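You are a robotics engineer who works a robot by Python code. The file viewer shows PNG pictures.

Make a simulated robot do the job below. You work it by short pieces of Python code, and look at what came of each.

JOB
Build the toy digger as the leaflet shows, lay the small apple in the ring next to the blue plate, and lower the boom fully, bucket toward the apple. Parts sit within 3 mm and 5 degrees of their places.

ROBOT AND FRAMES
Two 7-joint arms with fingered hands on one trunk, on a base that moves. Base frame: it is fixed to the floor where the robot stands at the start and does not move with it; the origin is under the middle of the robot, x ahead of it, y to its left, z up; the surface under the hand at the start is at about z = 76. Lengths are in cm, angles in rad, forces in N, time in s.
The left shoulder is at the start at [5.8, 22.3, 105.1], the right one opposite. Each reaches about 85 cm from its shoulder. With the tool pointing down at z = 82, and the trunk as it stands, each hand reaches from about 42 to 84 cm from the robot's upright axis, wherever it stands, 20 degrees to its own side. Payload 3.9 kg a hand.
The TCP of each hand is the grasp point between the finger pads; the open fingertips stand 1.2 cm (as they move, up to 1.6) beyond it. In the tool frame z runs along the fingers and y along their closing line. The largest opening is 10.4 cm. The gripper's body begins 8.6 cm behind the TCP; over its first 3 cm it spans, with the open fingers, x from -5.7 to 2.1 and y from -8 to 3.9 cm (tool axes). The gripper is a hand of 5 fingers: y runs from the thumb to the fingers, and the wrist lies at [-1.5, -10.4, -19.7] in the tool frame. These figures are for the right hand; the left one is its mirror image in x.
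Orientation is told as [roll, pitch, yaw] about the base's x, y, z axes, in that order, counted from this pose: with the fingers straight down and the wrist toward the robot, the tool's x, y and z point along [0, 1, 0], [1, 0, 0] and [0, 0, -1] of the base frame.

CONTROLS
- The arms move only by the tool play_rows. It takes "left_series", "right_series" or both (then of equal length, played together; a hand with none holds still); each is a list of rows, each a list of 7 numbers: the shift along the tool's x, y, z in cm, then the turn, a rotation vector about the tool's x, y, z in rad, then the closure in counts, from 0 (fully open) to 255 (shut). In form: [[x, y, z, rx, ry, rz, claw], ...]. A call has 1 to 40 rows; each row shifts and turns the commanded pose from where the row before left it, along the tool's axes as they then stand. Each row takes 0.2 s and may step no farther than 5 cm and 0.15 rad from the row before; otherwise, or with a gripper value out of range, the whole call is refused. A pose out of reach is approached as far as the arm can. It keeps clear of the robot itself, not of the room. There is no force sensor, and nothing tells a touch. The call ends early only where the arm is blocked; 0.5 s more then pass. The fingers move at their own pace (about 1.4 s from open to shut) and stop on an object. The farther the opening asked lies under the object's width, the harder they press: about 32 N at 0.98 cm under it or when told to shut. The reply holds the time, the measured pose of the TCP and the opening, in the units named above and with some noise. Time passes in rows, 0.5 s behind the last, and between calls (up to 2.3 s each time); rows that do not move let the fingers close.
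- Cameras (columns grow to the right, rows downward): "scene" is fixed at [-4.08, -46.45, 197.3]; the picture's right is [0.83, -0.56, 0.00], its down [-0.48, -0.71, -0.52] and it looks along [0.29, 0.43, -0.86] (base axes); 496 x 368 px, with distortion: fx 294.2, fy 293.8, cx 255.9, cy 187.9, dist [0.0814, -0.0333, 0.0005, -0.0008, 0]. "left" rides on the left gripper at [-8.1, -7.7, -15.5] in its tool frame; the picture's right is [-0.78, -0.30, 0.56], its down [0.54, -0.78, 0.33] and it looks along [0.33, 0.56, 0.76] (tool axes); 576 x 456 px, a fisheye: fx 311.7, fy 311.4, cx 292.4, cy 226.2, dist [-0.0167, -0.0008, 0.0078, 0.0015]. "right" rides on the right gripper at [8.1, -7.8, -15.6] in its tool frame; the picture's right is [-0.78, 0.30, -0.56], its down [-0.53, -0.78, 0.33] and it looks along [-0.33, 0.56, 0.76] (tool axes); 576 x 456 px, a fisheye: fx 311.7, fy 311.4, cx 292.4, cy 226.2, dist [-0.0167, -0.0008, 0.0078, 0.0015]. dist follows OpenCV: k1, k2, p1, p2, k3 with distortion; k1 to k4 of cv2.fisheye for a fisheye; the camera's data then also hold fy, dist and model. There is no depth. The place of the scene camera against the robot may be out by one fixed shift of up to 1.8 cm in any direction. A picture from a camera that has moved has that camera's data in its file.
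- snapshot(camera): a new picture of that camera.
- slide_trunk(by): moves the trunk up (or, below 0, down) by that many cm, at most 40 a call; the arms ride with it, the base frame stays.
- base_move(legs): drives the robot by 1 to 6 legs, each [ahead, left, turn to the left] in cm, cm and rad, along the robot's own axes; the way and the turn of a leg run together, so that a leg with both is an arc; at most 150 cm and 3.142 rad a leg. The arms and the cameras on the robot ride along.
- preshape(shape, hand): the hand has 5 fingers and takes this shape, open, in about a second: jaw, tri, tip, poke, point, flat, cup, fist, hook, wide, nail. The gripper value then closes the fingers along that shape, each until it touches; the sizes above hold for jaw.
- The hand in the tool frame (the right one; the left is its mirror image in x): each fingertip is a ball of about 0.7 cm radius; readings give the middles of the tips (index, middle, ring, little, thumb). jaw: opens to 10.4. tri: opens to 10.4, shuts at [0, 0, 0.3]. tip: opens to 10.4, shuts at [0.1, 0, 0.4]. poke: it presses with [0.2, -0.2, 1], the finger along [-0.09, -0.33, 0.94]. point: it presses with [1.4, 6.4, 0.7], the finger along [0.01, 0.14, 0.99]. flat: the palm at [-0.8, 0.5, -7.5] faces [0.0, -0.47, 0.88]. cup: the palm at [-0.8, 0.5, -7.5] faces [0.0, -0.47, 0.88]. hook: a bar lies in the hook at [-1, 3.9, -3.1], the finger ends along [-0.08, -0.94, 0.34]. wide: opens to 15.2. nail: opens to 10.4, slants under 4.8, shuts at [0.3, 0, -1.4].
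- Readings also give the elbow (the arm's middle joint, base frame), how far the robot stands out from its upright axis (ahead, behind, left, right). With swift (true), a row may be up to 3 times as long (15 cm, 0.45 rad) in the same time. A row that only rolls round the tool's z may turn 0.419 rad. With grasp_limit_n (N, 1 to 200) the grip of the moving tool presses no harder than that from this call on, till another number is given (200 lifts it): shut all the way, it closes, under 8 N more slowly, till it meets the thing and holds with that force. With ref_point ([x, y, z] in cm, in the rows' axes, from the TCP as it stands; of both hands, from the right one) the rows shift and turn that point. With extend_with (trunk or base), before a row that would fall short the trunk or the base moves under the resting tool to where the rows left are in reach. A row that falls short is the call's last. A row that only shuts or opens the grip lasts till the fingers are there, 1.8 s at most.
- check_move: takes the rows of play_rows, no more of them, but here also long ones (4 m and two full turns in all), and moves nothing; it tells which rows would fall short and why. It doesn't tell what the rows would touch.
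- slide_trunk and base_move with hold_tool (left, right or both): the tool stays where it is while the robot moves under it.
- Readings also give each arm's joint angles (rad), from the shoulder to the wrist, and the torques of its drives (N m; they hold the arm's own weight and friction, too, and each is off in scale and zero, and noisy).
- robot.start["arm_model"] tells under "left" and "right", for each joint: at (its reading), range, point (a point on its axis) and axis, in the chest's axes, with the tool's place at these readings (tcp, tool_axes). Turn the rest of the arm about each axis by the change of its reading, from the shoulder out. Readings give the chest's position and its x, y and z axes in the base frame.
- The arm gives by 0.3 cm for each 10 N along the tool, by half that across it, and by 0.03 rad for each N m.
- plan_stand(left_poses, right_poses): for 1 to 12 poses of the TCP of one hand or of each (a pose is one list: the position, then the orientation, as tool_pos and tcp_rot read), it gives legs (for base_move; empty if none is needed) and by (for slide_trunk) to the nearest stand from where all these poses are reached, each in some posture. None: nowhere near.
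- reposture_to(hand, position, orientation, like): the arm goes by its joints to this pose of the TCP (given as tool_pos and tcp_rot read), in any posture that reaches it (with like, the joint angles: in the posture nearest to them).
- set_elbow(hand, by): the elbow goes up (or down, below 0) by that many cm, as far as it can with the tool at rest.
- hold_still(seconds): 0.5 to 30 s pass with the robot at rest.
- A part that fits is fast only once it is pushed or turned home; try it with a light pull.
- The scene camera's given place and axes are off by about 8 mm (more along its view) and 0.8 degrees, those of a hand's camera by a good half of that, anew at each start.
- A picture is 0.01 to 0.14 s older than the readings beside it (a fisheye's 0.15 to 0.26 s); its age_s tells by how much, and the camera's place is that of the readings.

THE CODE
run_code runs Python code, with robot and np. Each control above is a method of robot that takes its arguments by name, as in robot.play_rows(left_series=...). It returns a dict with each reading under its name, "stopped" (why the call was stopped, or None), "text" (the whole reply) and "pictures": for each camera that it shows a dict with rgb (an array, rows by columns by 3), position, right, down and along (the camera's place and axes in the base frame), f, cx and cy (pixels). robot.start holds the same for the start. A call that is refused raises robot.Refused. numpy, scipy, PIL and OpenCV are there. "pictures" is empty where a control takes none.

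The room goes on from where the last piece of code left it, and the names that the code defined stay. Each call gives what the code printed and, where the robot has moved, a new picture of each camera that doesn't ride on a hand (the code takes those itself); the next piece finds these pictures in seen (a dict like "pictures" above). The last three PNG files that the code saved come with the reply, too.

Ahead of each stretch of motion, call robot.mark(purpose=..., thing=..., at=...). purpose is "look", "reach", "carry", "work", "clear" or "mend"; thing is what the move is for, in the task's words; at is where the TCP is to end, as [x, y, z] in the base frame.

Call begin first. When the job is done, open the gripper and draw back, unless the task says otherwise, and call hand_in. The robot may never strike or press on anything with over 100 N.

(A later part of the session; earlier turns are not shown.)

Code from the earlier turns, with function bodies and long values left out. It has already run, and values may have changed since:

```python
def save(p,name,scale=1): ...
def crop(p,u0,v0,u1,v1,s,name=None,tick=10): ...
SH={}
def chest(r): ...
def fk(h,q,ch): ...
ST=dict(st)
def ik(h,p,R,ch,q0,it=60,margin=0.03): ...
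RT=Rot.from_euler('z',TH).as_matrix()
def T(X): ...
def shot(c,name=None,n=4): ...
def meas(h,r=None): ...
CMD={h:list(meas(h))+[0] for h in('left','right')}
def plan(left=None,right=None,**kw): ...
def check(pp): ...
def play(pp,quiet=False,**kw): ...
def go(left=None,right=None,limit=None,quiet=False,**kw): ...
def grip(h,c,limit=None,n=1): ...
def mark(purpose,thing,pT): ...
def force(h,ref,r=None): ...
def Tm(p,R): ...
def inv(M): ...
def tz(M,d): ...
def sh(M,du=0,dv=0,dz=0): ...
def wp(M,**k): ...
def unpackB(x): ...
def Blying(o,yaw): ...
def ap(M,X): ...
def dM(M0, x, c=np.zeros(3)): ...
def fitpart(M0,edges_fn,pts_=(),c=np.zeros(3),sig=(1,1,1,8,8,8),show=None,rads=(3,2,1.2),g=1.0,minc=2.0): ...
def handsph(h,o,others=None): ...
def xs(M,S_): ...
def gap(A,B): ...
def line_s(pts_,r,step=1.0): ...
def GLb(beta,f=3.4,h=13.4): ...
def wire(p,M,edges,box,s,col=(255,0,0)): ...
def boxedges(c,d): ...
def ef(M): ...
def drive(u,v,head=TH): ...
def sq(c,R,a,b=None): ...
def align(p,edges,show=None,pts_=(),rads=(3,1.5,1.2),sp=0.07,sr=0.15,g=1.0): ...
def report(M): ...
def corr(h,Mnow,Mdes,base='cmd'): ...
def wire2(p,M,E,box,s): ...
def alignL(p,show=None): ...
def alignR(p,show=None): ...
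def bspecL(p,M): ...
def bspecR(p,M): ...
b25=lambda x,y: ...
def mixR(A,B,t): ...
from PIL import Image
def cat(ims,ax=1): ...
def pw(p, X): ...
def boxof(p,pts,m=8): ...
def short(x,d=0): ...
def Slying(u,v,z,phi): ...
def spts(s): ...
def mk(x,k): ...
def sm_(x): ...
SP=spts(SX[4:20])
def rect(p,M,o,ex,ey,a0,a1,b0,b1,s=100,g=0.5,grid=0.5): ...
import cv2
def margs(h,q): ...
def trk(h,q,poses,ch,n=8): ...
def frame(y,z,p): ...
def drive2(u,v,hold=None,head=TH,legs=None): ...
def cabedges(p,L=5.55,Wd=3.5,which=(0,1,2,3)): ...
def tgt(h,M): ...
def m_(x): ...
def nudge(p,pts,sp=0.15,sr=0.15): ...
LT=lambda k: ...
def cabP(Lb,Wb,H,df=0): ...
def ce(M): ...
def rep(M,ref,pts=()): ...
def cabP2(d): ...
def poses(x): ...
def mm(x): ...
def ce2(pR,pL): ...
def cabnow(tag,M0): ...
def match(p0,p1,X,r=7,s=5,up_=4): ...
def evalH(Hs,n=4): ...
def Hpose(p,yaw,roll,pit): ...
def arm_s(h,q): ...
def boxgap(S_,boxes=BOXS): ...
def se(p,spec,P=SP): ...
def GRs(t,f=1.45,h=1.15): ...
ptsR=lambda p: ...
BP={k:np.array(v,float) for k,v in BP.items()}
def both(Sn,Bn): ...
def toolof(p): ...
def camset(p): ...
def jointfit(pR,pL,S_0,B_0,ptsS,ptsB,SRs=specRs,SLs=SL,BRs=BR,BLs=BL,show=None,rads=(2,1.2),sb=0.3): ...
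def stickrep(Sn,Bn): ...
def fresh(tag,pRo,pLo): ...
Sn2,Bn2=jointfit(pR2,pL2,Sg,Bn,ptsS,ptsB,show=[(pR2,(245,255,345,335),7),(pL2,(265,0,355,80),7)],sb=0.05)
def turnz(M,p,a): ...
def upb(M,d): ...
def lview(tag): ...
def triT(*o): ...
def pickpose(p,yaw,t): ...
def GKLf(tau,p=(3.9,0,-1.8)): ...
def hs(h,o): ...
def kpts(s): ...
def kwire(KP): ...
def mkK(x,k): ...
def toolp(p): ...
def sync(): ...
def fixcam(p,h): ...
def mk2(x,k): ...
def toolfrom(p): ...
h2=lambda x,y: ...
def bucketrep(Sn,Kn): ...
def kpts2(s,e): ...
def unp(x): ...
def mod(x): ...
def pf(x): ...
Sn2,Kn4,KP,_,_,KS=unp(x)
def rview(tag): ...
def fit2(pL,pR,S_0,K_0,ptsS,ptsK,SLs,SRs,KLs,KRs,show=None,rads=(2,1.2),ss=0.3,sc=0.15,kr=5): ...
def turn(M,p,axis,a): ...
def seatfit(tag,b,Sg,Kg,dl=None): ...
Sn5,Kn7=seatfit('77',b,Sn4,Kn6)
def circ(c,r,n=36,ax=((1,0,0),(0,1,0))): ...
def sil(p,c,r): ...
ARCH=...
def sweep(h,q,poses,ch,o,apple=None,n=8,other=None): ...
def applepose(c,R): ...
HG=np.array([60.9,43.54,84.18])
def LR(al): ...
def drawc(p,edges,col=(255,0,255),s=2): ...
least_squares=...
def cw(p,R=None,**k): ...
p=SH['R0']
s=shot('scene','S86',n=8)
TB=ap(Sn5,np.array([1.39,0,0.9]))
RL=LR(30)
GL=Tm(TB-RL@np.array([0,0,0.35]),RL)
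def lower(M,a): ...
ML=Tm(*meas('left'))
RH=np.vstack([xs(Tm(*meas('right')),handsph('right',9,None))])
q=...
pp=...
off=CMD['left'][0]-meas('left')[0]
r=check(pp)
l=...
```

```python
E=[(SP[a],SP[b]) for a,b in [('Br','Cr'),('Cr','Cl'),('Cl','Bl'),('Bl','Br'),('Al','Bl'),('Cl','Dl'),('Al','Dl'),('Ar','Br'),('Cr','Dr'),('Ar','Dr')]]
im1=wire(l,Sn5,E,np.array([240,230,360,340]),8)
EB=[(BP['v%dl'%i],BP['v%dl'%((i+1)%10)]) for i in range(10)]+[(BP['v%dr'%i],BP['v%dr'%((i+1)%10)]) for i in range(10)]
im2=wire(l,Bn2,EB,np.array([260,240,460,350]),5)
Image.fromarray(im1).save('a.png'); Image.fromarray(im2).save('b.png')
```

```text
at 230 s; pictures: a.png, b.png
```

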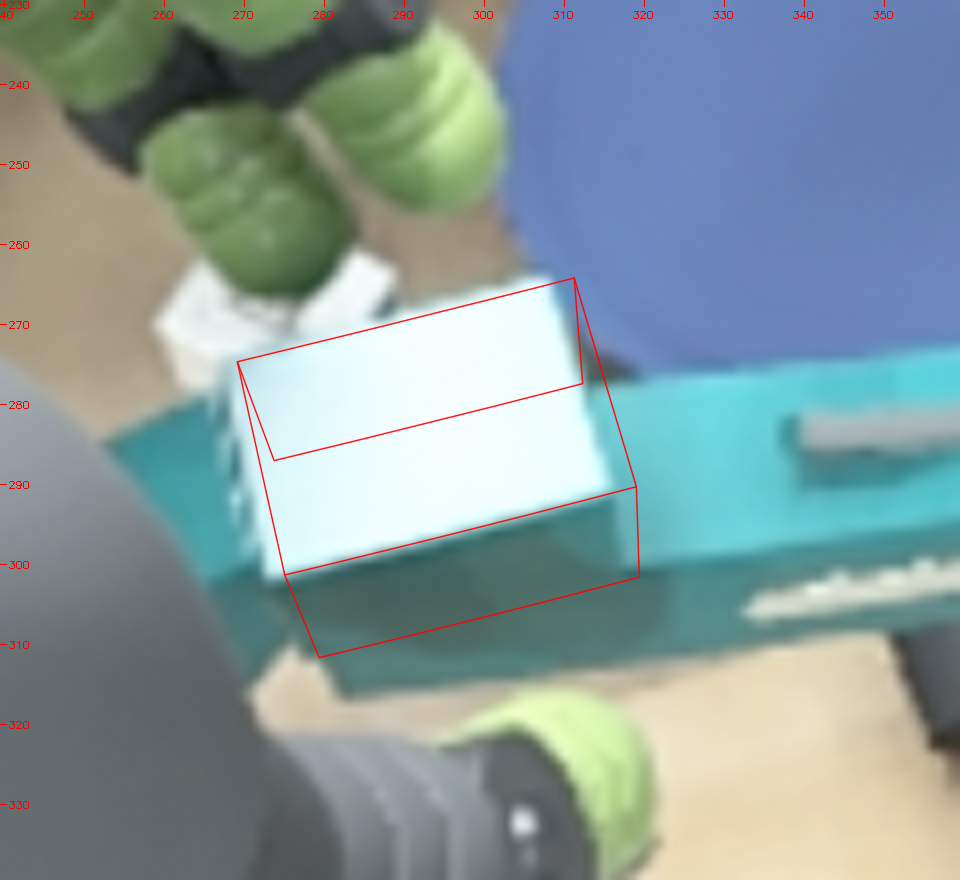

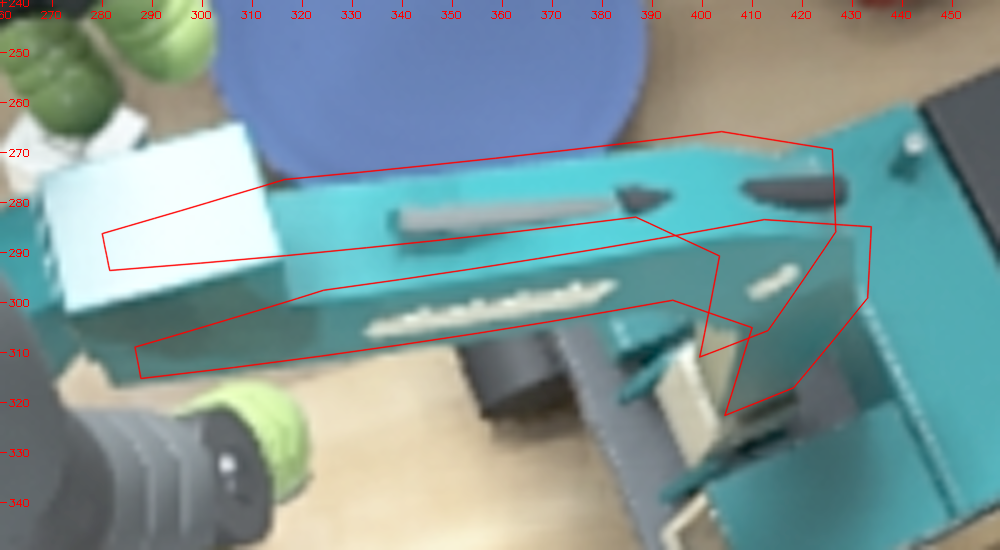

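```python
m=meas('left'); CMD['left'][0]=m[0].copy(); CMD['left'][1]=m[1].copy()
REF0=dict(ST)
go(left=[wp(sh(Tm(*m[:2]),-0.15,0,0),c=150)],quiet=True) if False else None
play({'left':[(m[0]+[-0.15,0,0],m[1],255)]},grasp_limit_n=10)
grip('left',255,limit=10) if ST['left_opening']>2.3 else None
print(ST['left_fingertips'],ST['left_opening']); force('left',REF0)
l=shot('left','L88'); r_=shot('right','R88'); REF=dict(ST)
def dot(p,X,rad=9):
    c=pw(p,X); x0,y0=int(round(c[0]))-rad-6,int(round(c[1]))-rad-6; a=p['rgb'][max(y0,0):y0+2*rad+13,max(x0,0):x0+2*rad+13].astype(float)
    m_=((a[...,0]>0.85*a[...,2])&(a[...,0]>85)).astype(np.uint8); n,lab,st,cen=cv2.connectedComponentsWithStats(m_)
    best=None
    for i in range(1,n):
        x,y,w_,h_,ar=st[i]
        if x>0 and y>0 and x+w_<a.shape[1] and y+h_<a.shape[0] and 30<ar<400:
            mk=cv2.dilate((lab==i).astype(np.uint8),np.ones((3,3),np.uint8))>0; wv=np.clip(a[...,0]-np.percentile(a[...,0][mk],3),0,None)*mk
            yy,xx=np.mgrid[:a.shape[0],:a.shape[1]]; cc=np.array([(wv*xx).sum()/wv.sum()+max(x0,0),(wv*yy).sum()/wv.sum()+max(y0,0)])
            if best is None or np.linalg.norm(cc-c)<np.linalg.norm(best-c): best=cc
    return best
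def onplane(p,px,X0):
    s_=least_squares(lambda y:pw(p,[X0[0],y[0],y[1]])-px,X0[1:]); return np.array([X0[0],*s_.x])
def boomang(p,a,du=0):
    out=[]
    for k in('qr','pr'):
        X=ap(lower(Sn5,a),SP[k])+[du,0,0]; d_=dot(p,X)
        if d_ is None: out.append(None); continue
        Y=onplane(p,d_,X); X0=ap(Sn5,SP[k])
        out.append((k,d_.round(1).tolist(),round(float(np.degrees(np.arctan2(X0[2]-HG[2],X0[1]-HG[1])-np.arctan2(Y[2]-HG[2],Y[1]-HG[1]))),2),round(float(np.linalg.norm((Y-HG)[1:])-np.linalg.norm((X0-HG)[1:])),2)))
    return out
for k in('R86','R87','R88'): print(k,boomang(SH[k],0))
Image.fromarray(wire(l,Sn5,E,np.array([240,230,360,340]),8)).save('a.png'); save(r_,'b.png',2)
```

```text
t 230.2 stopped None base [-2.21, 66.09, 0.123] chest [0.18, 66.37, 105.03]
left T [ 61.24  57.68 106.78] rpyT [-30.4   0.2   0.7] open 2.75 q [2.124, 0.326, -1.471, 1.59, 1.386, -1.173, 1.567] elbT [ 41.  97. 116.]
  err [-0.04 -0.03  0.07] [-0.    0.06 -0.  ] tq [16.12, 1.22, 6.71, -1.45, -0.54, 0.34, 0.02]
t 231.0 stopped None base [-2.21, 66.09, 0.123] chest [0.19, 66.37, 105.03]
left T [ 61.24  57.72 106.82] rpyT [-30.4   0.2   0.7] open 1.66 q [2.124, 0.328, -1.471, 1.59, 1.386, -1.173, 1.567] elbT [ 41.  97. 116.]
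  err [-0.04  0.01  0.11] [-0.    0.06 -0.  ] tq [15.28, 0.21, 6.51, -1.65, -0.61, 0.51, 0.08]
[[-0.84, 1.49, 0.34], [0.9, 1.58, 0.36], [2.55, -0.7, -5.54], [3.61, -0.85, -6.28], [0.13, -1.44, 0.29]] 1.66
F(table) [-1.3  2.8 -0.5] M [-0.43 -0.23 -0.12] at(tool) [ -7.1  -4.7 -13.3]
R86 [None, ('pr', [491.5, 19.0], 0.04, 0.29)]
R87 [None, ('pr', [489.7, 18.2], 0.03, 0.15)]
R88 [None, ('pr', [489.8, 18.2], 0.01, 0.13)]
at 231 s; pictures: scene, a.png, b.png
```

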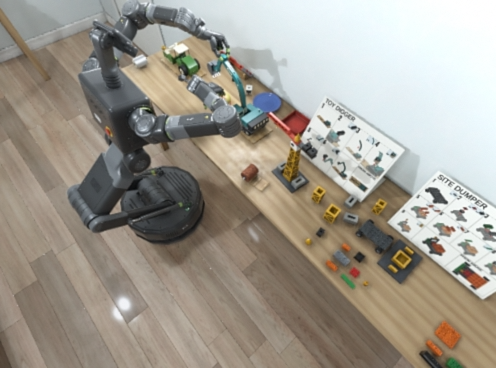

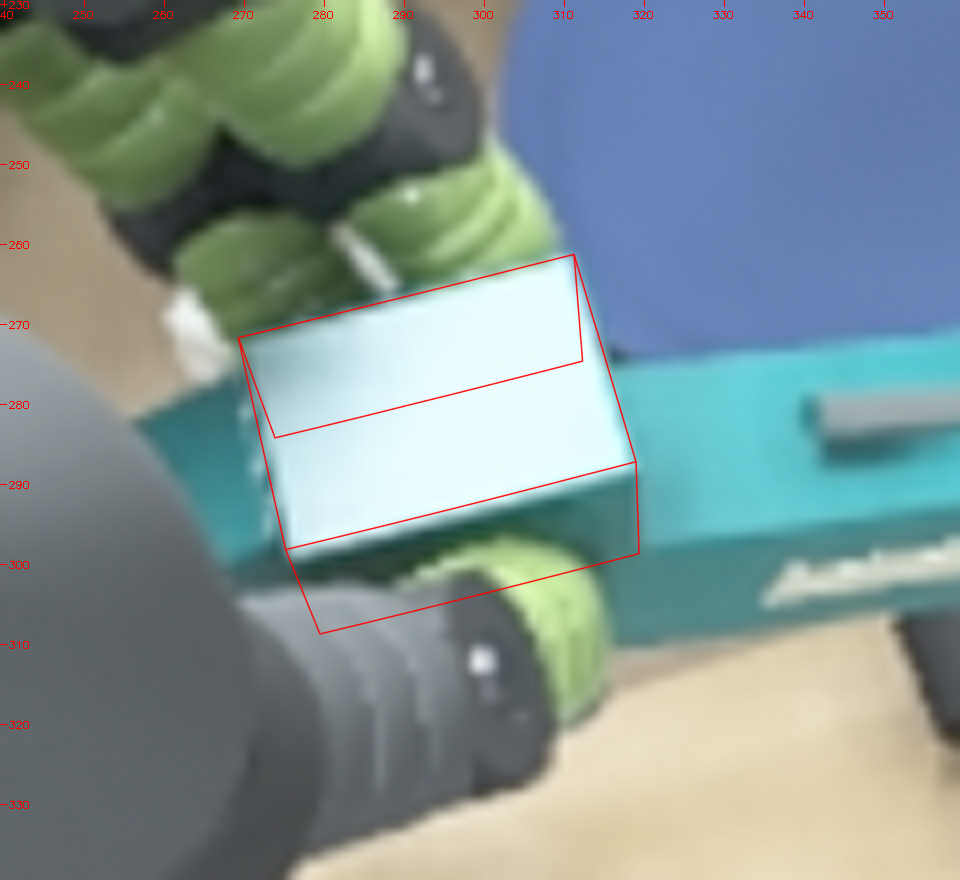

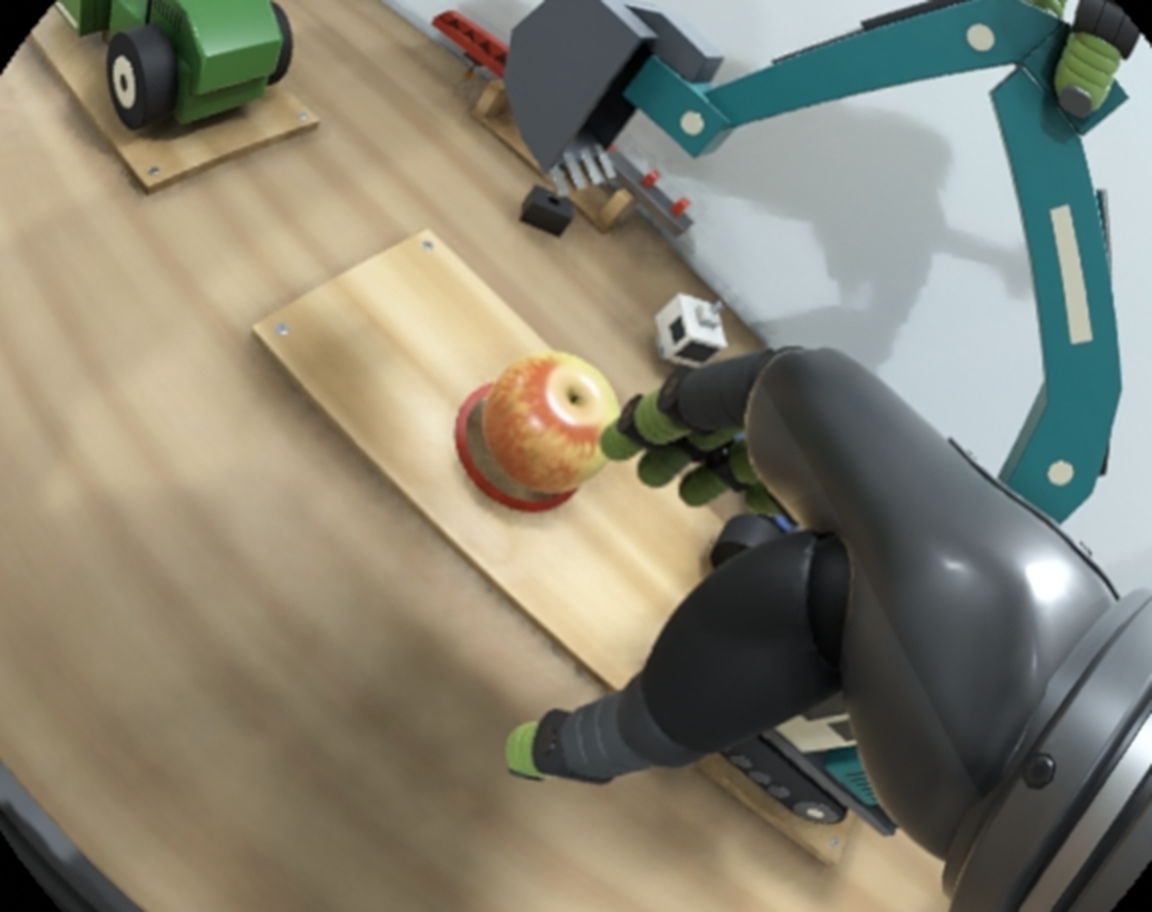

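```python
print(pw(r_,ap(Sn5,SP['qr'])), r_['rgb'][62,346], r_['rgb'][66,352], r_['rgb'][19,490])
G0=Tm(*CMD['left'][:2]); Gm0=Tm(*meas('left')); ANG=0; DU=0
def arc(a1,du1=None,step=2.4):
    global ANG,DU
    du1=DU if du1 is None else du1
    n=max(1,int(np.ceil(abs(a1-ANG)/step))); n2=n+1 if n>2 else n
    ts=np.linspace(0,1,n2+1)[1:]
    if n>2: w_=np.r_[0.5,np.ones(n2-2),0.5]; ts=np.cumsum(w_)/w_.sum()
    rows=[]
    for t in ts:
        M=sh(lower(G0,ANG+(a1-ANG)*t),DU+(du1-DU)*t); rows.append((M[:3,3],M[:3,:3],255))
    ANG,DU=a1,du1
    return play({'left':rows})
def handang():
    X=ap(Tm(*meas('left')),np.array([0,0,.35])); X0=ap(Gm0,np.array([0,0,.35]))
    return round(float(np.degrees(np.arctan2(X0[2]-HG[2],X0[1]-HG[1])-np.arctan2(X[2]-HG[2],X[1]-HG[1]))),2),round(float(np.linalg.norm((X-HG)[1:])-np.linalg.norm((X0-HG)[1:])),2),round(float(X[0]),2)
mark('work','boom',lower(G0,29)[:3,3])
arc(12,-0.1)
print('hand',handang(),ST['left_fingertips'],ST['left_opening']); force('left',REF)
l=shot('left','L89'); r_=shot('right','R89'); print(boomang(r_,ANG))
Image.fromarray(wire(l,lower(Sn5,ANG),E,np.array([240,230,360,340]),8)).save('a.png'); save(r_,'b.png',2)
```

```text
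[356.69299778  57.80831466] [179 180 162] [ 36  95 100] [186 188 169]
t 232.5 stopped None base [-2.21, 66.09, 0.123] chest [0.25, 66.43, 105.1]
left T [ 61.2   62.16 103.42] rpyT [-42.3   0.2   0.7] open 1.73 q [1.962, 0.564, -1.442, 1.812, 1.267, -0.979, 1.67] elbT [ 40. 104. 111.]
  err [0.02 0.09 0.15] [ 0.08 -0.02  0.1 ] tq [14.8, -0.17, 7.13, -0.71, -0.24, 0.54, 0.0]
hand (12.02, 0.07, 61.2) [[-0.84, 1.49, 0.34], [0.86, 1.6, 0.33], [2.48, -0.32, -6.6], [3.7, -0.58, -7.15], [0.13, -1.44, 0.29]] 1.73
F(table) [ 1.3 -2.3 -0.5] M [ 0.01 -0.2   0.32] at(tool) [ -2.  -11.8   6.2]
[None, ('pr', [404.9, 11.7], 12.22, 0.16)]
at 233 s; pictures: scene, a.png, b.png
```

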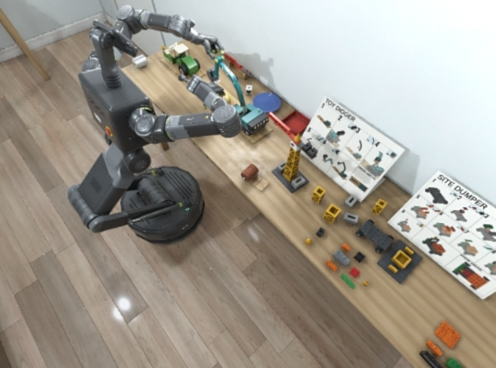

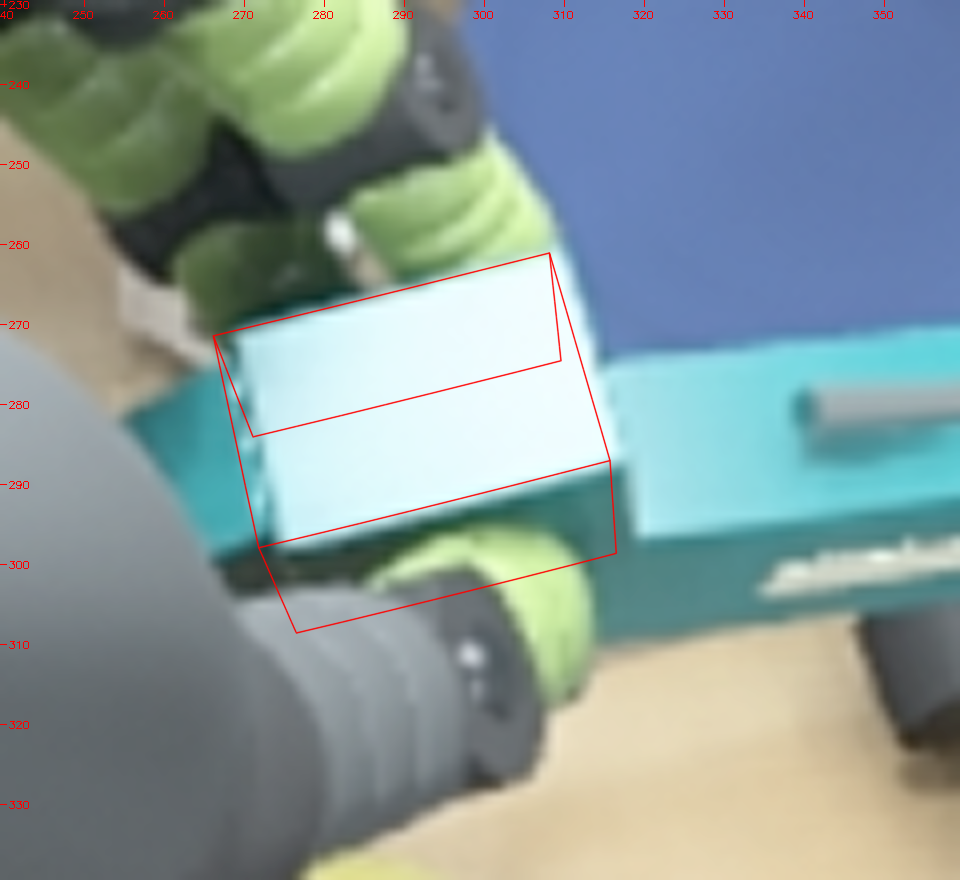

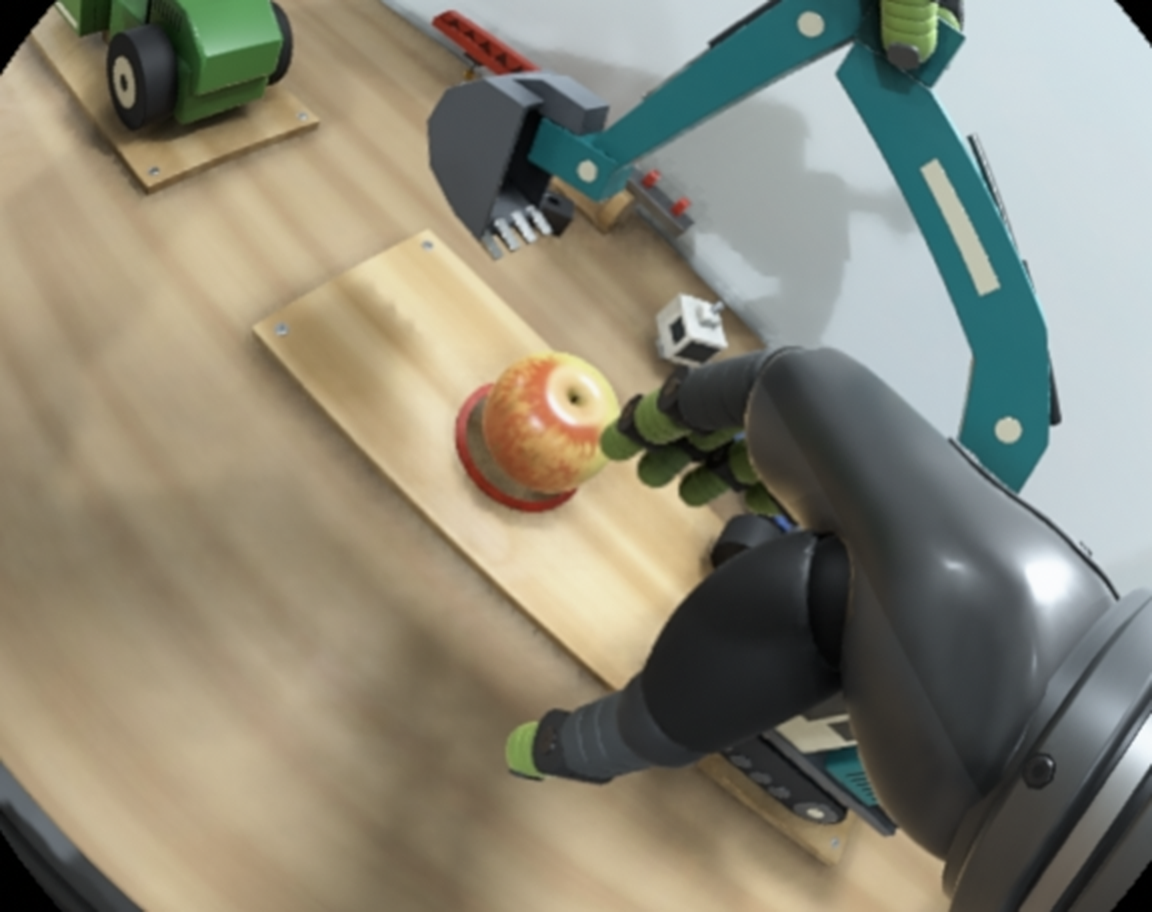

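```python
X=ap(Sn5,SP['qr']); Y=onplane(SH['R88'],np.array([346,61.5]),X); Y=onplane(SH['R88'],dot(SH['R88'],Y),Y); SP['qr']=ap(inv(Sn5),Y); print(SP['qr'])
print(boomang(SH['R88'],0),boomang(SH['R89'],12))
n_=90
for a,du in [(20,-0.2),(23,-0.25),(25.5,-0.25),(28,-0.25),(30,-0.25)]:
    arc(a,du); ha=handang(); F=force('left',REF)
    r_=shot('right','R%d'%n_); l=shot('left','L%d'%n_,n=2); n_+=1
    b=boomang(r_,a); print('cmd',a,'hand',ha,'boom',b,ST['left_fingertips'][0],ST['left_fingertips'][4])
    got=[x[2] for x in b if x]
    if not got or np.mean(got)<a-0.45 or np.linalg.norm(F)>10 or ST['stopped']: break
Image.fromarray(wire(l,lower(Sn5,ANG),E,np.array([240,230,360,340]),8)).save('a.png'); save(r_,'b.png',2); save(l,'c.png',2)
```

```text
[  9.05232003  -0.96218285 -10.27138084]
[('qr', [345.7, 61.1], 0.0, 0.0), ('pr', [489.8, 18.2], 0.01, 0.13)] [('qr', [293.2, 85.1], 12.36, 0.26), ('pr', [404.9, 11.7], 12.22, 0.16)]
t 234.0 stopped None base [-2.21, 66.09, 0.123] chest [0.27, 66.41, 105.06]
left T [ 61.16  64.6  100.63] rpyT [-50.4   0.4   0.4] open 1.7 q [1.843, 0.702, -1.44, 1.904, 1.192, -0.805, 1.712] elbT [ 38. 108. 107.]
  err [0.08 0.04 0.12] [ 0.    0.06 -0.15] tq [14.19, -1.21, 7.15, 0.8, -0.08, 0.72, 0.06]
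F(table) [ 3.5 -0.3 -0. ] M [-0.18  0.03 -0.15] at(tool) [ 2.3  0.4 -3.6]
cmd 20 hand (19.95, 0.01, 61.16) boom [('qr', [263.1, 109.1], 22.08, 0.5), None] [-0.85, 1.63, 0.41] [-0.12, -1.39, 0.23]
t 234.9 stopped None base [-2.21, 66.09, 0.123] chest [0.27, 66.43, 105.06]
left T [61.14 65.38 99.53] rpyT [-53.5   0.5   0.6] open 1.69 q [1.785, 0.747, -1.433, 1.932, 1.147, -0.74, 1.738] elbT [ 37. 109. 106.]
  err [ 0.11 -0.01  0.15] [-0.04  0.09  0.04] tq [14.24, 0.13, 7.25, 1.64, 0.0, 0.78, 0.03]
F(table) [ 7.  -4.3 -0.1] M [ 0.17  0.31 -0.2 ] at(tool) [-2.3  1.3 -4.2]
cmd 23 hand (22.84, -0.02, 61.14) boom [('qr', [255.5, 117.6], 25.3, 0.59), None] [-0.85, 1.63, 0.41] [-0.12, -1.39, 0.23]
t 235.7 stopped None base [-2.21, 66.09, 0.123] chest [0.29, 66.43, 105.06]
left T [61.05 66.21 98.45] rpyT [-55.9   0.5   0.6] open 1.69 q [1.738, 0.78, -1.426, 1.948, 1.119, -0.686, 1.749] elbT [ 37. 110. 105.]
  err [0.02 0.19 0.03] [0.   0.12 0.06] tq [13.67, -0.31, 7.01, 2.26, 0.12, 0.74, 0.02]
F(table) [ 7.5 -3.   0. ] M [-0.06  0.2  -0.3 ] at(tool) [ 0.3  1.4 -4. ]
cmd 25.5 hand (25.76, 0.08, 61.06) boom [('qr', [249.4, 124.8], 28.02, 0.69), None] [-0.85, 1.63, 0.41] [-0.12, -1.39, 0.23]
t 236.5 stopped None base [-2.21, 66.09, 0.123] chest [0.27, 66.42, 105.06]
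left T [61.15 66.61 97.38] rpyT [-58.3   0.5   0.8] open 1.69 q [1.688, 0.808, -1.419, 1.957, 1.089, -0.627, 1.759] elbT [ 36. 111. 103.]
  err [ 0.12 -0.01 -0.04] [0.09 0.1  0.3 ] tq [13.23, -0.15, 7.07, 1.85, -0.05, 0.72, 0.05]
F(table) [ 5.5 -1.8  0.3] M [-0.14  0.17 -0.37] at(tool) [ 1.3  1.9 -6.2]
cmd 28 hand (28.18, -0.13, 61.16) boom [('qr', [244.6, 132.1], 30.64, 0.73), None] [-0.85, 1.63, 0.41] [-0.12, -1.39, 0.23]
t 237.1 stopped None base [-2.21, 66.08, 0.123] chest [0.25, 66.36, 105.0]
left T [61.14 66.79 97.18] rpyT [-60.4   0.2   0.7] open 1.71 q [1.649, 0.827, -1.41, 1.963, 1.058, -0.581, 1.773] elbT [ 35. 111. 102.]
  err [ 0.1  -0.28  0.57] [-0.02 -0.27  0.15] tq [10.73, 2.49, 4.25, 1.46, 0.13, -0.41, -0.23]
F(table) [ 6.8 -8.4  5.1] M [0.06 0.02 0.27] at(tool) [-0.9 -1.7  0.7]
cmd 30 hand (28.71, -0.08, 61.14) boom [('qr', [242.4, 134.2], 31.57, 0.79), ('pr', [295.0, 44.5], 31.29, 0.35)] [-0.85, 1.63, 0.41] [-0.11, -1.43, 0.36]
at 237 s; pictures: scene, a.png, b.png, c.png
```

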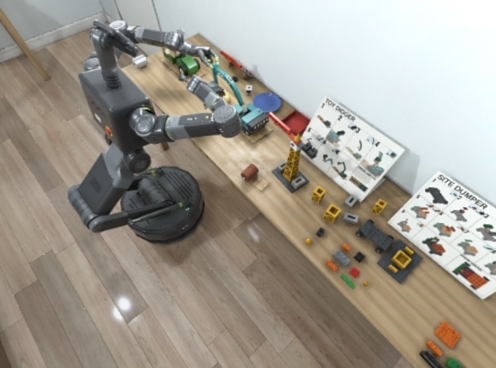

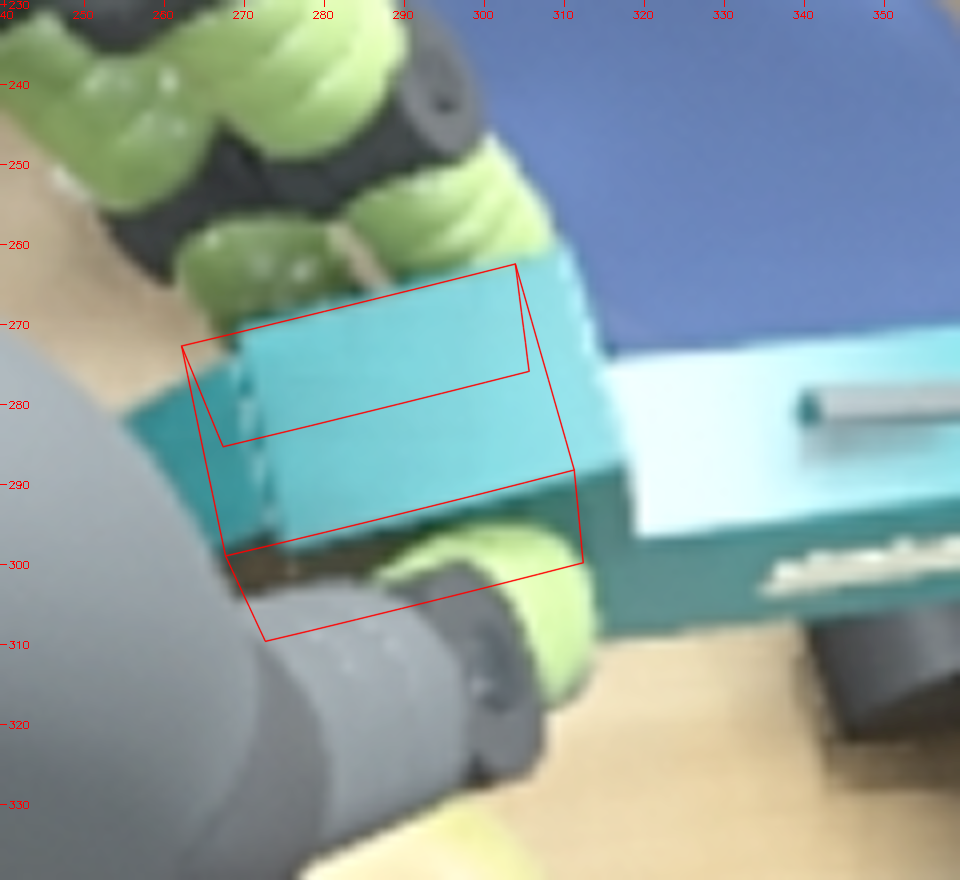

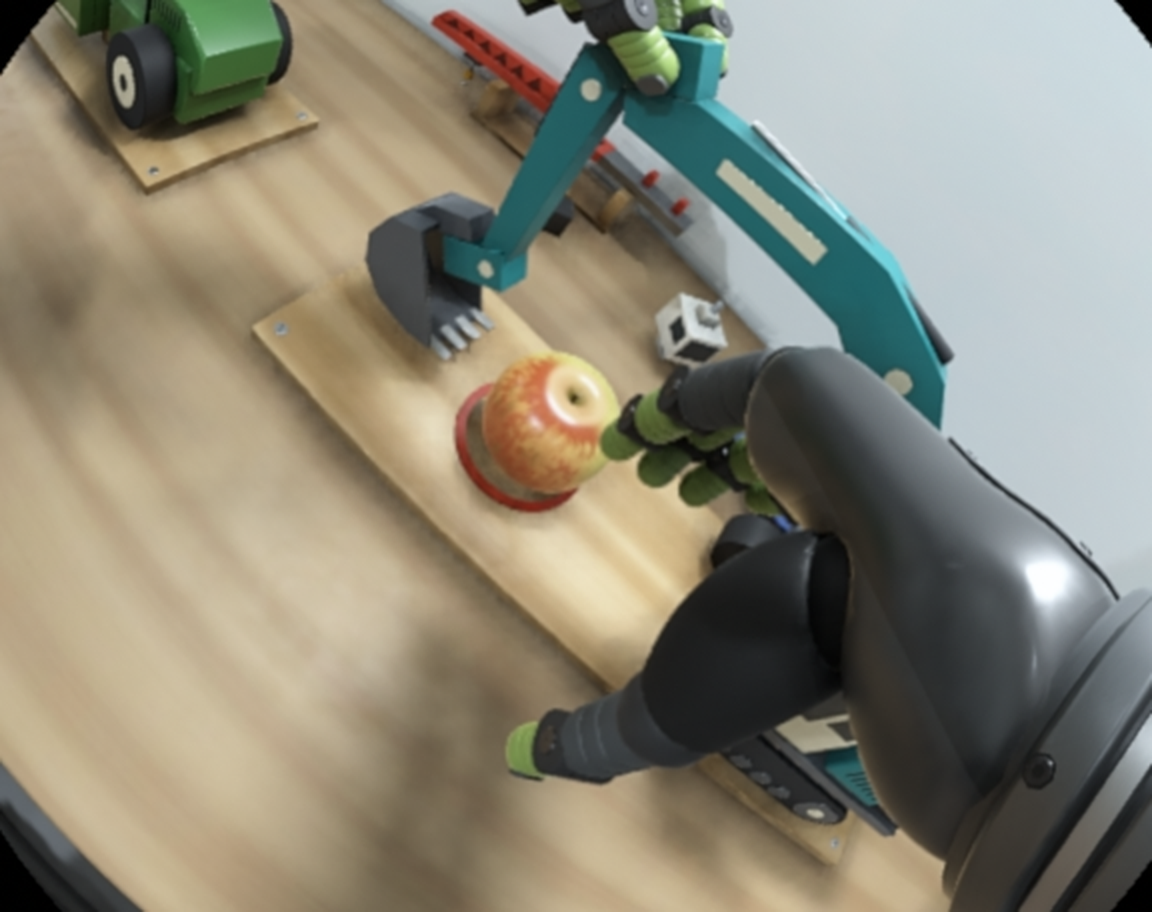

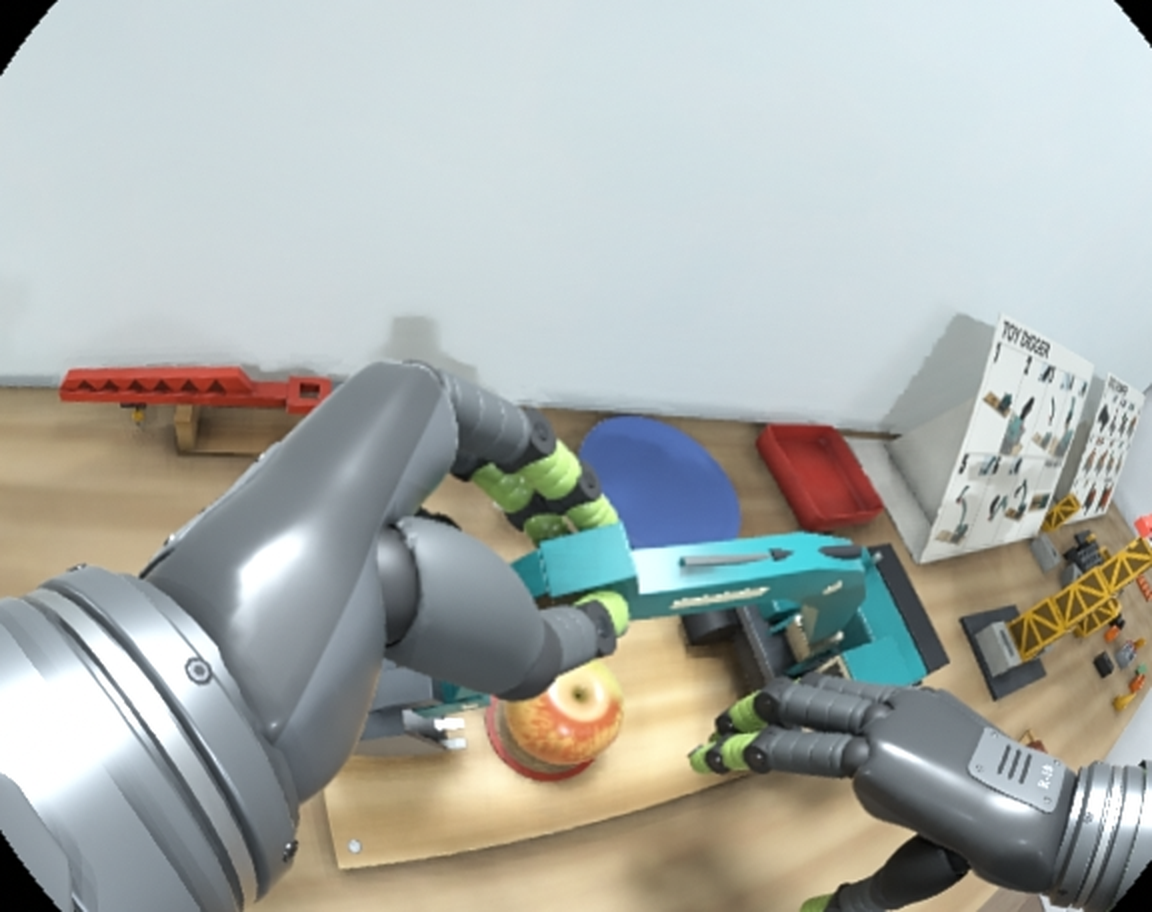

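```python
for k in ['R86','R87','R88','R89','R90','R91','R92','R93','R94']:
    p=SH[k]; print(k,T(p['position']).round(2),np.round(p['along'],4),pw(p,[60.85,60.8,76.5]).round(1),pw(p,[55,73,76.5]).round(1))
p=SH['R94']
for k in ['R88','R89','R90','R91','R92','R93','R94']:
    a={'R88':0,'R89':12,'R90':20,'R91':23,'R92':25.5,'R93':28,'R94':29}[k]
    q_=dict(SH['R88']); q_['rgb']=SH[k]['rgb']; print(k,a,boomang(q_,a))
```

```text
R86 [ 40.13  60.73 103.35] [ 0.6664  0.0082 -0.7456] [260.6 224.8] [146.  172.5]
R87 [ 40.13  60.53 103.32] [ 0.6659  0.0054 -0.7461] [259.1 222.5] [144.7 170. ]
R88 [ 40.13  60.52 103.31] [ 0.6658  0.0054 -0.7461] [259.1 222.4] [144.6 169.9]
R89 [ 40.17  60.57 103.31] [ 0.6656  0.0051 -0.7463] [259.2 222.8] [144.6 170.3]
R90 [ 40.16  60.55 103.32] [ 0.6658  0.0052 -0.7461] [259.  222.7] [144.5 170.2]
R91 [ 40.16  60.57 103.31] [ 0.6656  0.005  -0.7463] [259.2 222.8] [144.6 170.2]
R92 [ 40.17  60.57 103.31] [ 0.6656  0.005  -0.7463] [259.1 222.8] [144.6 170.2]
R93 [ 40.16  60.56 103.31] [ 0.6657  0.0051 -0.7462] [259.1 222.7] [144.6 170.2]
R94 [ 40.13  60.5  103.32] [ 0.6659  0.0053 -0.746 ] [258.8 222.4] [144.4 169.9]
R88 0 [('qr', [345.7, 61.1], 0.0, 0.0), ('pr', [489.8, 18.2], 0.01, 0.13)]
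R89 12 [('qr', [293.2, 85.1], 12.38, 0.23), ('pr', [404.9, 11.7], 12.17, 0.13)]
R90 20 [('qr', [263.1, 109.1], 22.15, 0.49), None]
R91 23 [('qr', [255.5, 117.6], 25.33, 0.56), None]
R92 25.5 [('qr', [249.4, 124.8], 28.07, 0.67), None]
R93 28 [('qr', [244.6, 132.1], 30.7, 0.72), None]
R94 29 [('qr', [242.4, 134.2], 31.63, 0.83), None]
at 237 s; pictures: none, as the robot has not moved
```

```python
def loop(D,ks,sd): return [(D[a+sd],D[b+sd]) for a,b in zip(ks,ks[1:]+ks[:1])]
EBr=[(BP['v%dr'%i],BP['v%dr'%((i+1)%10)]) for i in range(10)]
ESr=loop(SP,['A','B','C','D'],'r')+loop(SP,['c','K','S','U','d'],'r')+loop(SP,['H','E','F','G'],'r')
EKr=loop(KP,['P0','P1','P2','P3','P4','P5','P6'],'r')+loop(KP,['LT','LB','LU','LV'],'r')
def allwire(p,Ms,box,s):
    ed=[(ap(M,np.array(a)),ap(M,np.array(b))) for M,E_ in zip(Ms,(EBr,ESr,EKr)) for a,b in E_]
    return wire(p,np.eye(4),ed,np.array(box),s)
Image.fromarray(allwire(SH['R88'],[Bn2,Sn5,Kn7],[230,0,576,270],3)).save('a.png')
Image.fromarray(allwire(SH['R89'],[lower(M,12) for M in(Bn2,Sn5,Kn7)],[200,0,560,270],3)).save('b.png')
Image.fromarray(allwire(SH['R94'],[lower(M,28.7) for M in(Bn2,Sn5,Kn7)],[170,0,500,240],4)).save('c.png')
```

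```text
at 237 s; pictures: a.png, b.png, c.png
```

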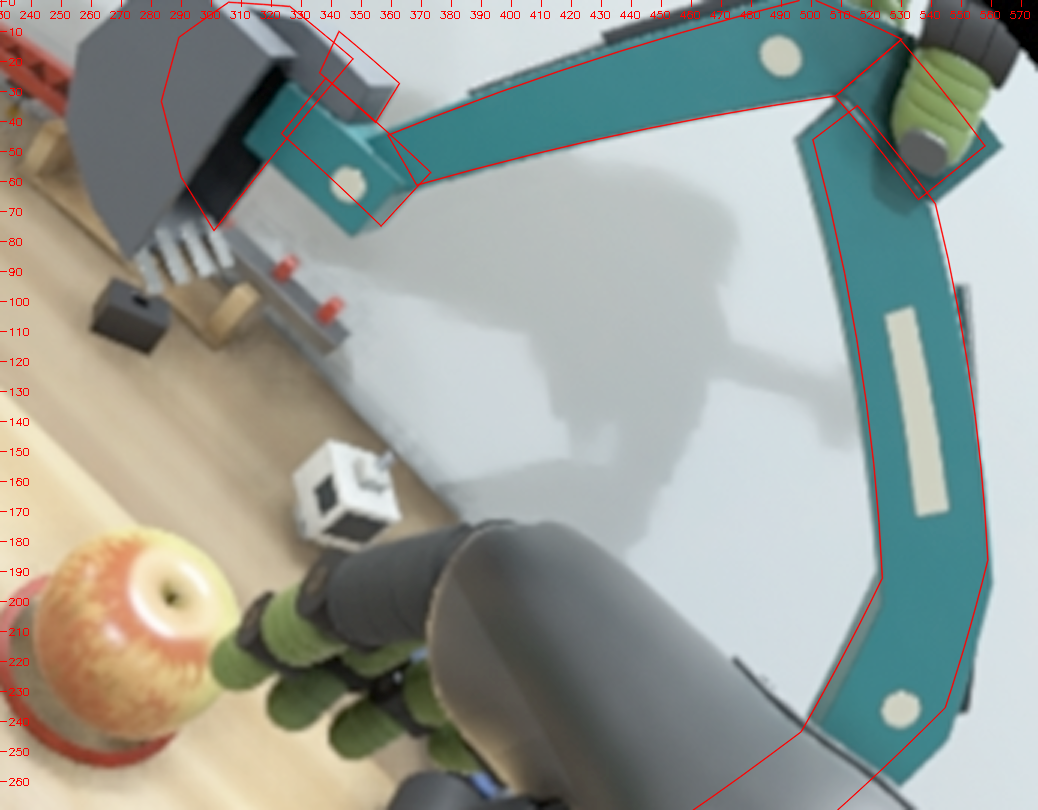

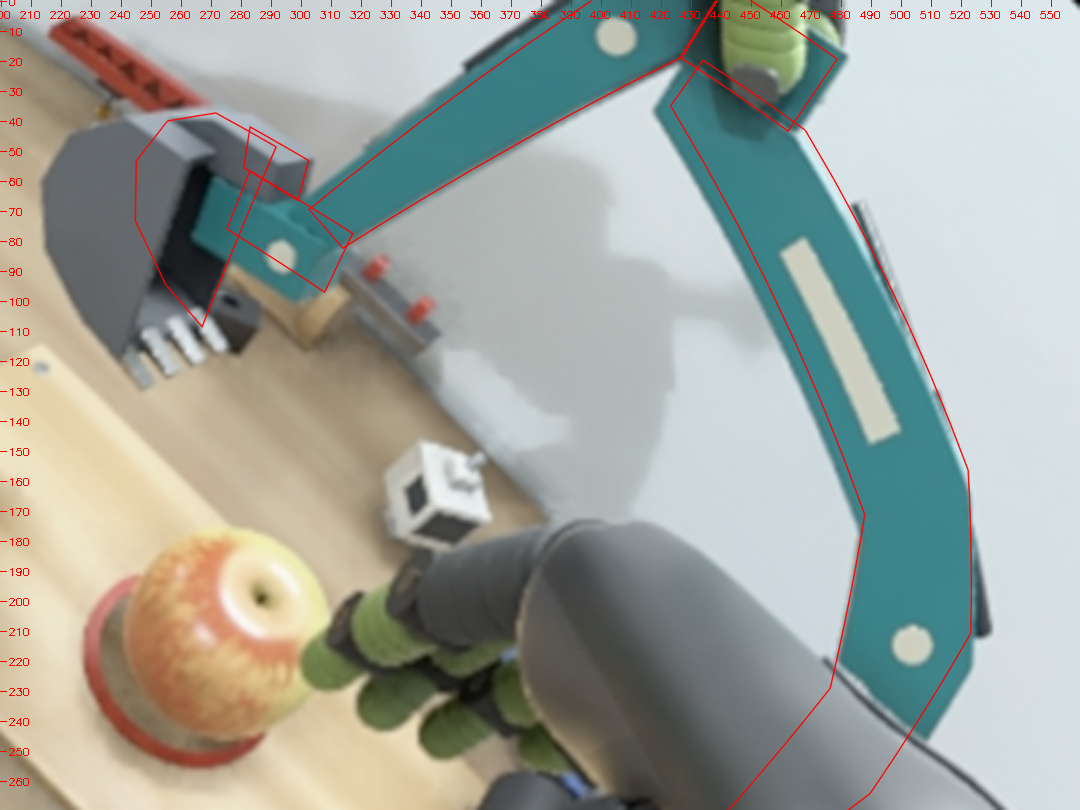

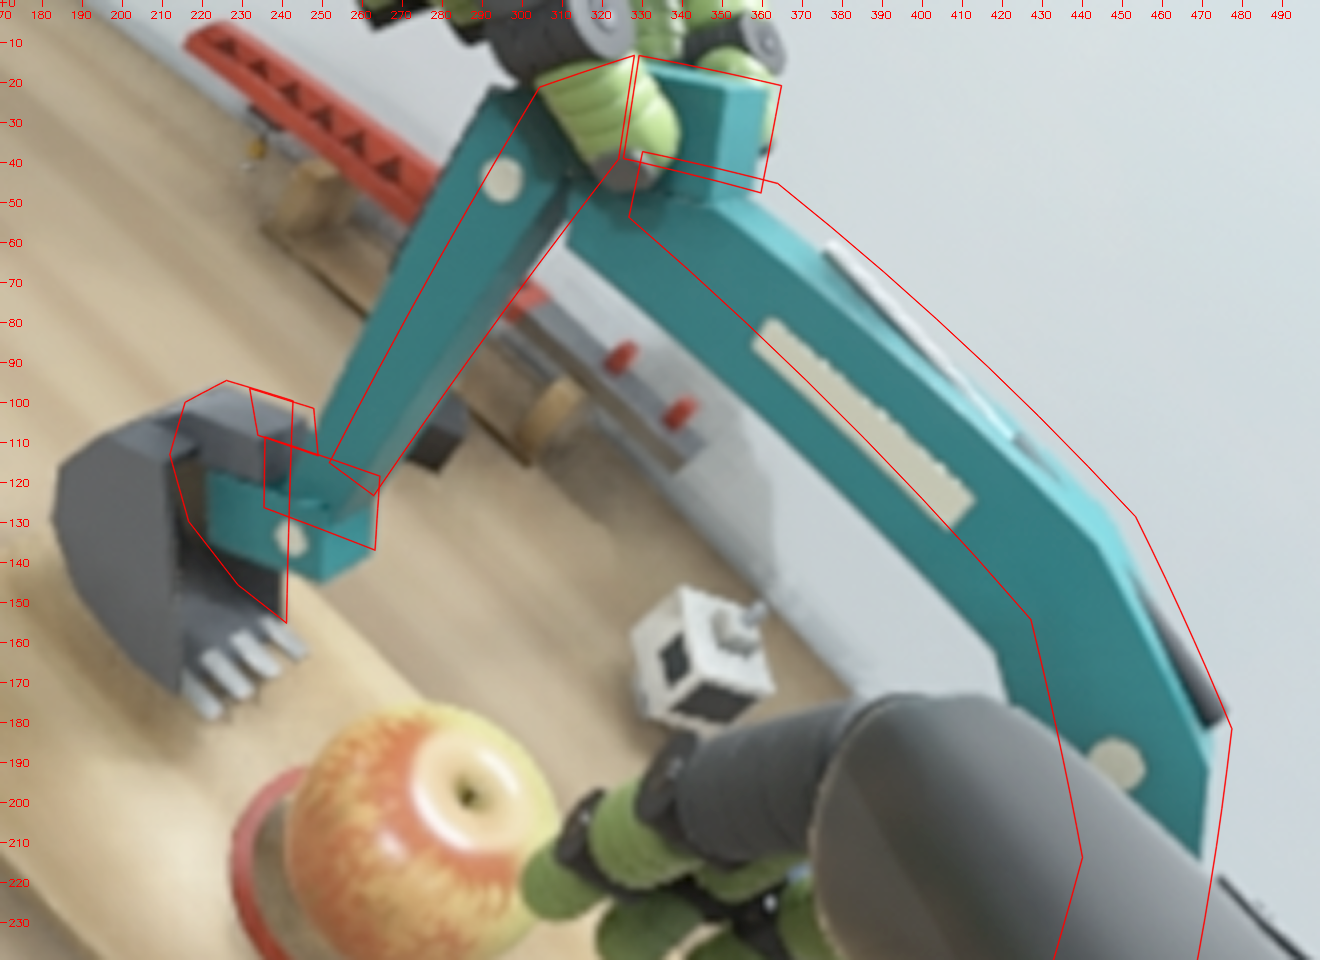

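```python
SP['qr']=SP['ql']*[1,-1,1]
EBr=[(BP['v%dl'%i],BP['v%dl'%((i+1)%10)]) for i in range(10)]
ESr=loop(SP,['A','B','C','D'],'l')+loop(SP,['c','K','S','U','d'],'l')+loop(SP,['H','E','F','G'],'l')
EKr=loop(KP,['P0','P1','P2','P3','P4','P5','P6'],'l')+loop(KP,['LT','LB','LU','LV'],'l')
def boomang(p,a,du=0):
    out=[]
    for k in('ql','pl'):
        X=ap(lower(Sn5,a),SP[k])+[du,0,0]; d_=dot(p,X)
        if d_ is None: out.append(None); continue
        Y=onplane(p,d_,X); X0=ap(Sn5,SP[k])
        out.append((k,d_.round(1).tolist(),round(float(np.degrees(np.arctan2(X0[2]-HG[2],X0[1]-HG[1])-np.arctan2(Y[2]-HG[2],Y[1]-HG[1]))),2),round(float(np.linalg.norm((Y-HG)[1:])-np.linalg.norm((X0-HG)[1:])),2)))
    return out
for k,a in {'R88':0,'R89':12,'R90':20,'R91':23,'R92':25.5,'R93':28,'R94':29}.items(): print(k,a,boomang(SH[k],a))
Image.fromarray(allwire(SH['R94'],[lower(M,28.7) for M in(Bn2,Sn5,Kn7)],[170,0,500,240],4)).save('a.png')
Image.fromarray(allwire(SH['L94'],[lower(M,28.7) for M in(Bn2,Sn5,Kn7)],[160,240,490,400],4)).save('b.png')
X=np.array([ap(lower(Kn7,28.7),v) for v in KP.values()]); print('bucket lowest z',X[:,2].min())
```

```text
R88 0 [('ql', [345.7, 61.1], 0.16, -0.08), ('pl', [489.8, 18.2], 0.09, -0.01)]
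R89 12 [('ql', [293.2, 85.1], 11.51, -0.04), ('pl', [404.9, 11.7], 11.46, 0.0)]
R90 20 [('ql', [263.1, 109.1], 20.51, -0.04), ('pl', [343.7, 23.5], 20.47, -0.01)]
R91 23 [('ql', [255.5, 117.6], 23.51, -0.04), ('pl', [325.9, 29.9], 23.51, 0.0)]
R92 25.5 [('ql', [249.4, 124.8], 26.07, -0.02), ('pl', [312.3, 35.9], 25.97, -0.0)]
R93 28 [('ql', [244.6, 132.1], 28.53, -0.06), ('pl', [299.5, 43.0], 28.49, -0.04)]
R94 29 [('ql', [242.4, 134.2], 29.41, -0.04), ('pl', [295.0, 44.5], 29.27, -0.0)]
bucket lowest z 78.04555592436294
at 237 s; pictures: a.png, b.png
```

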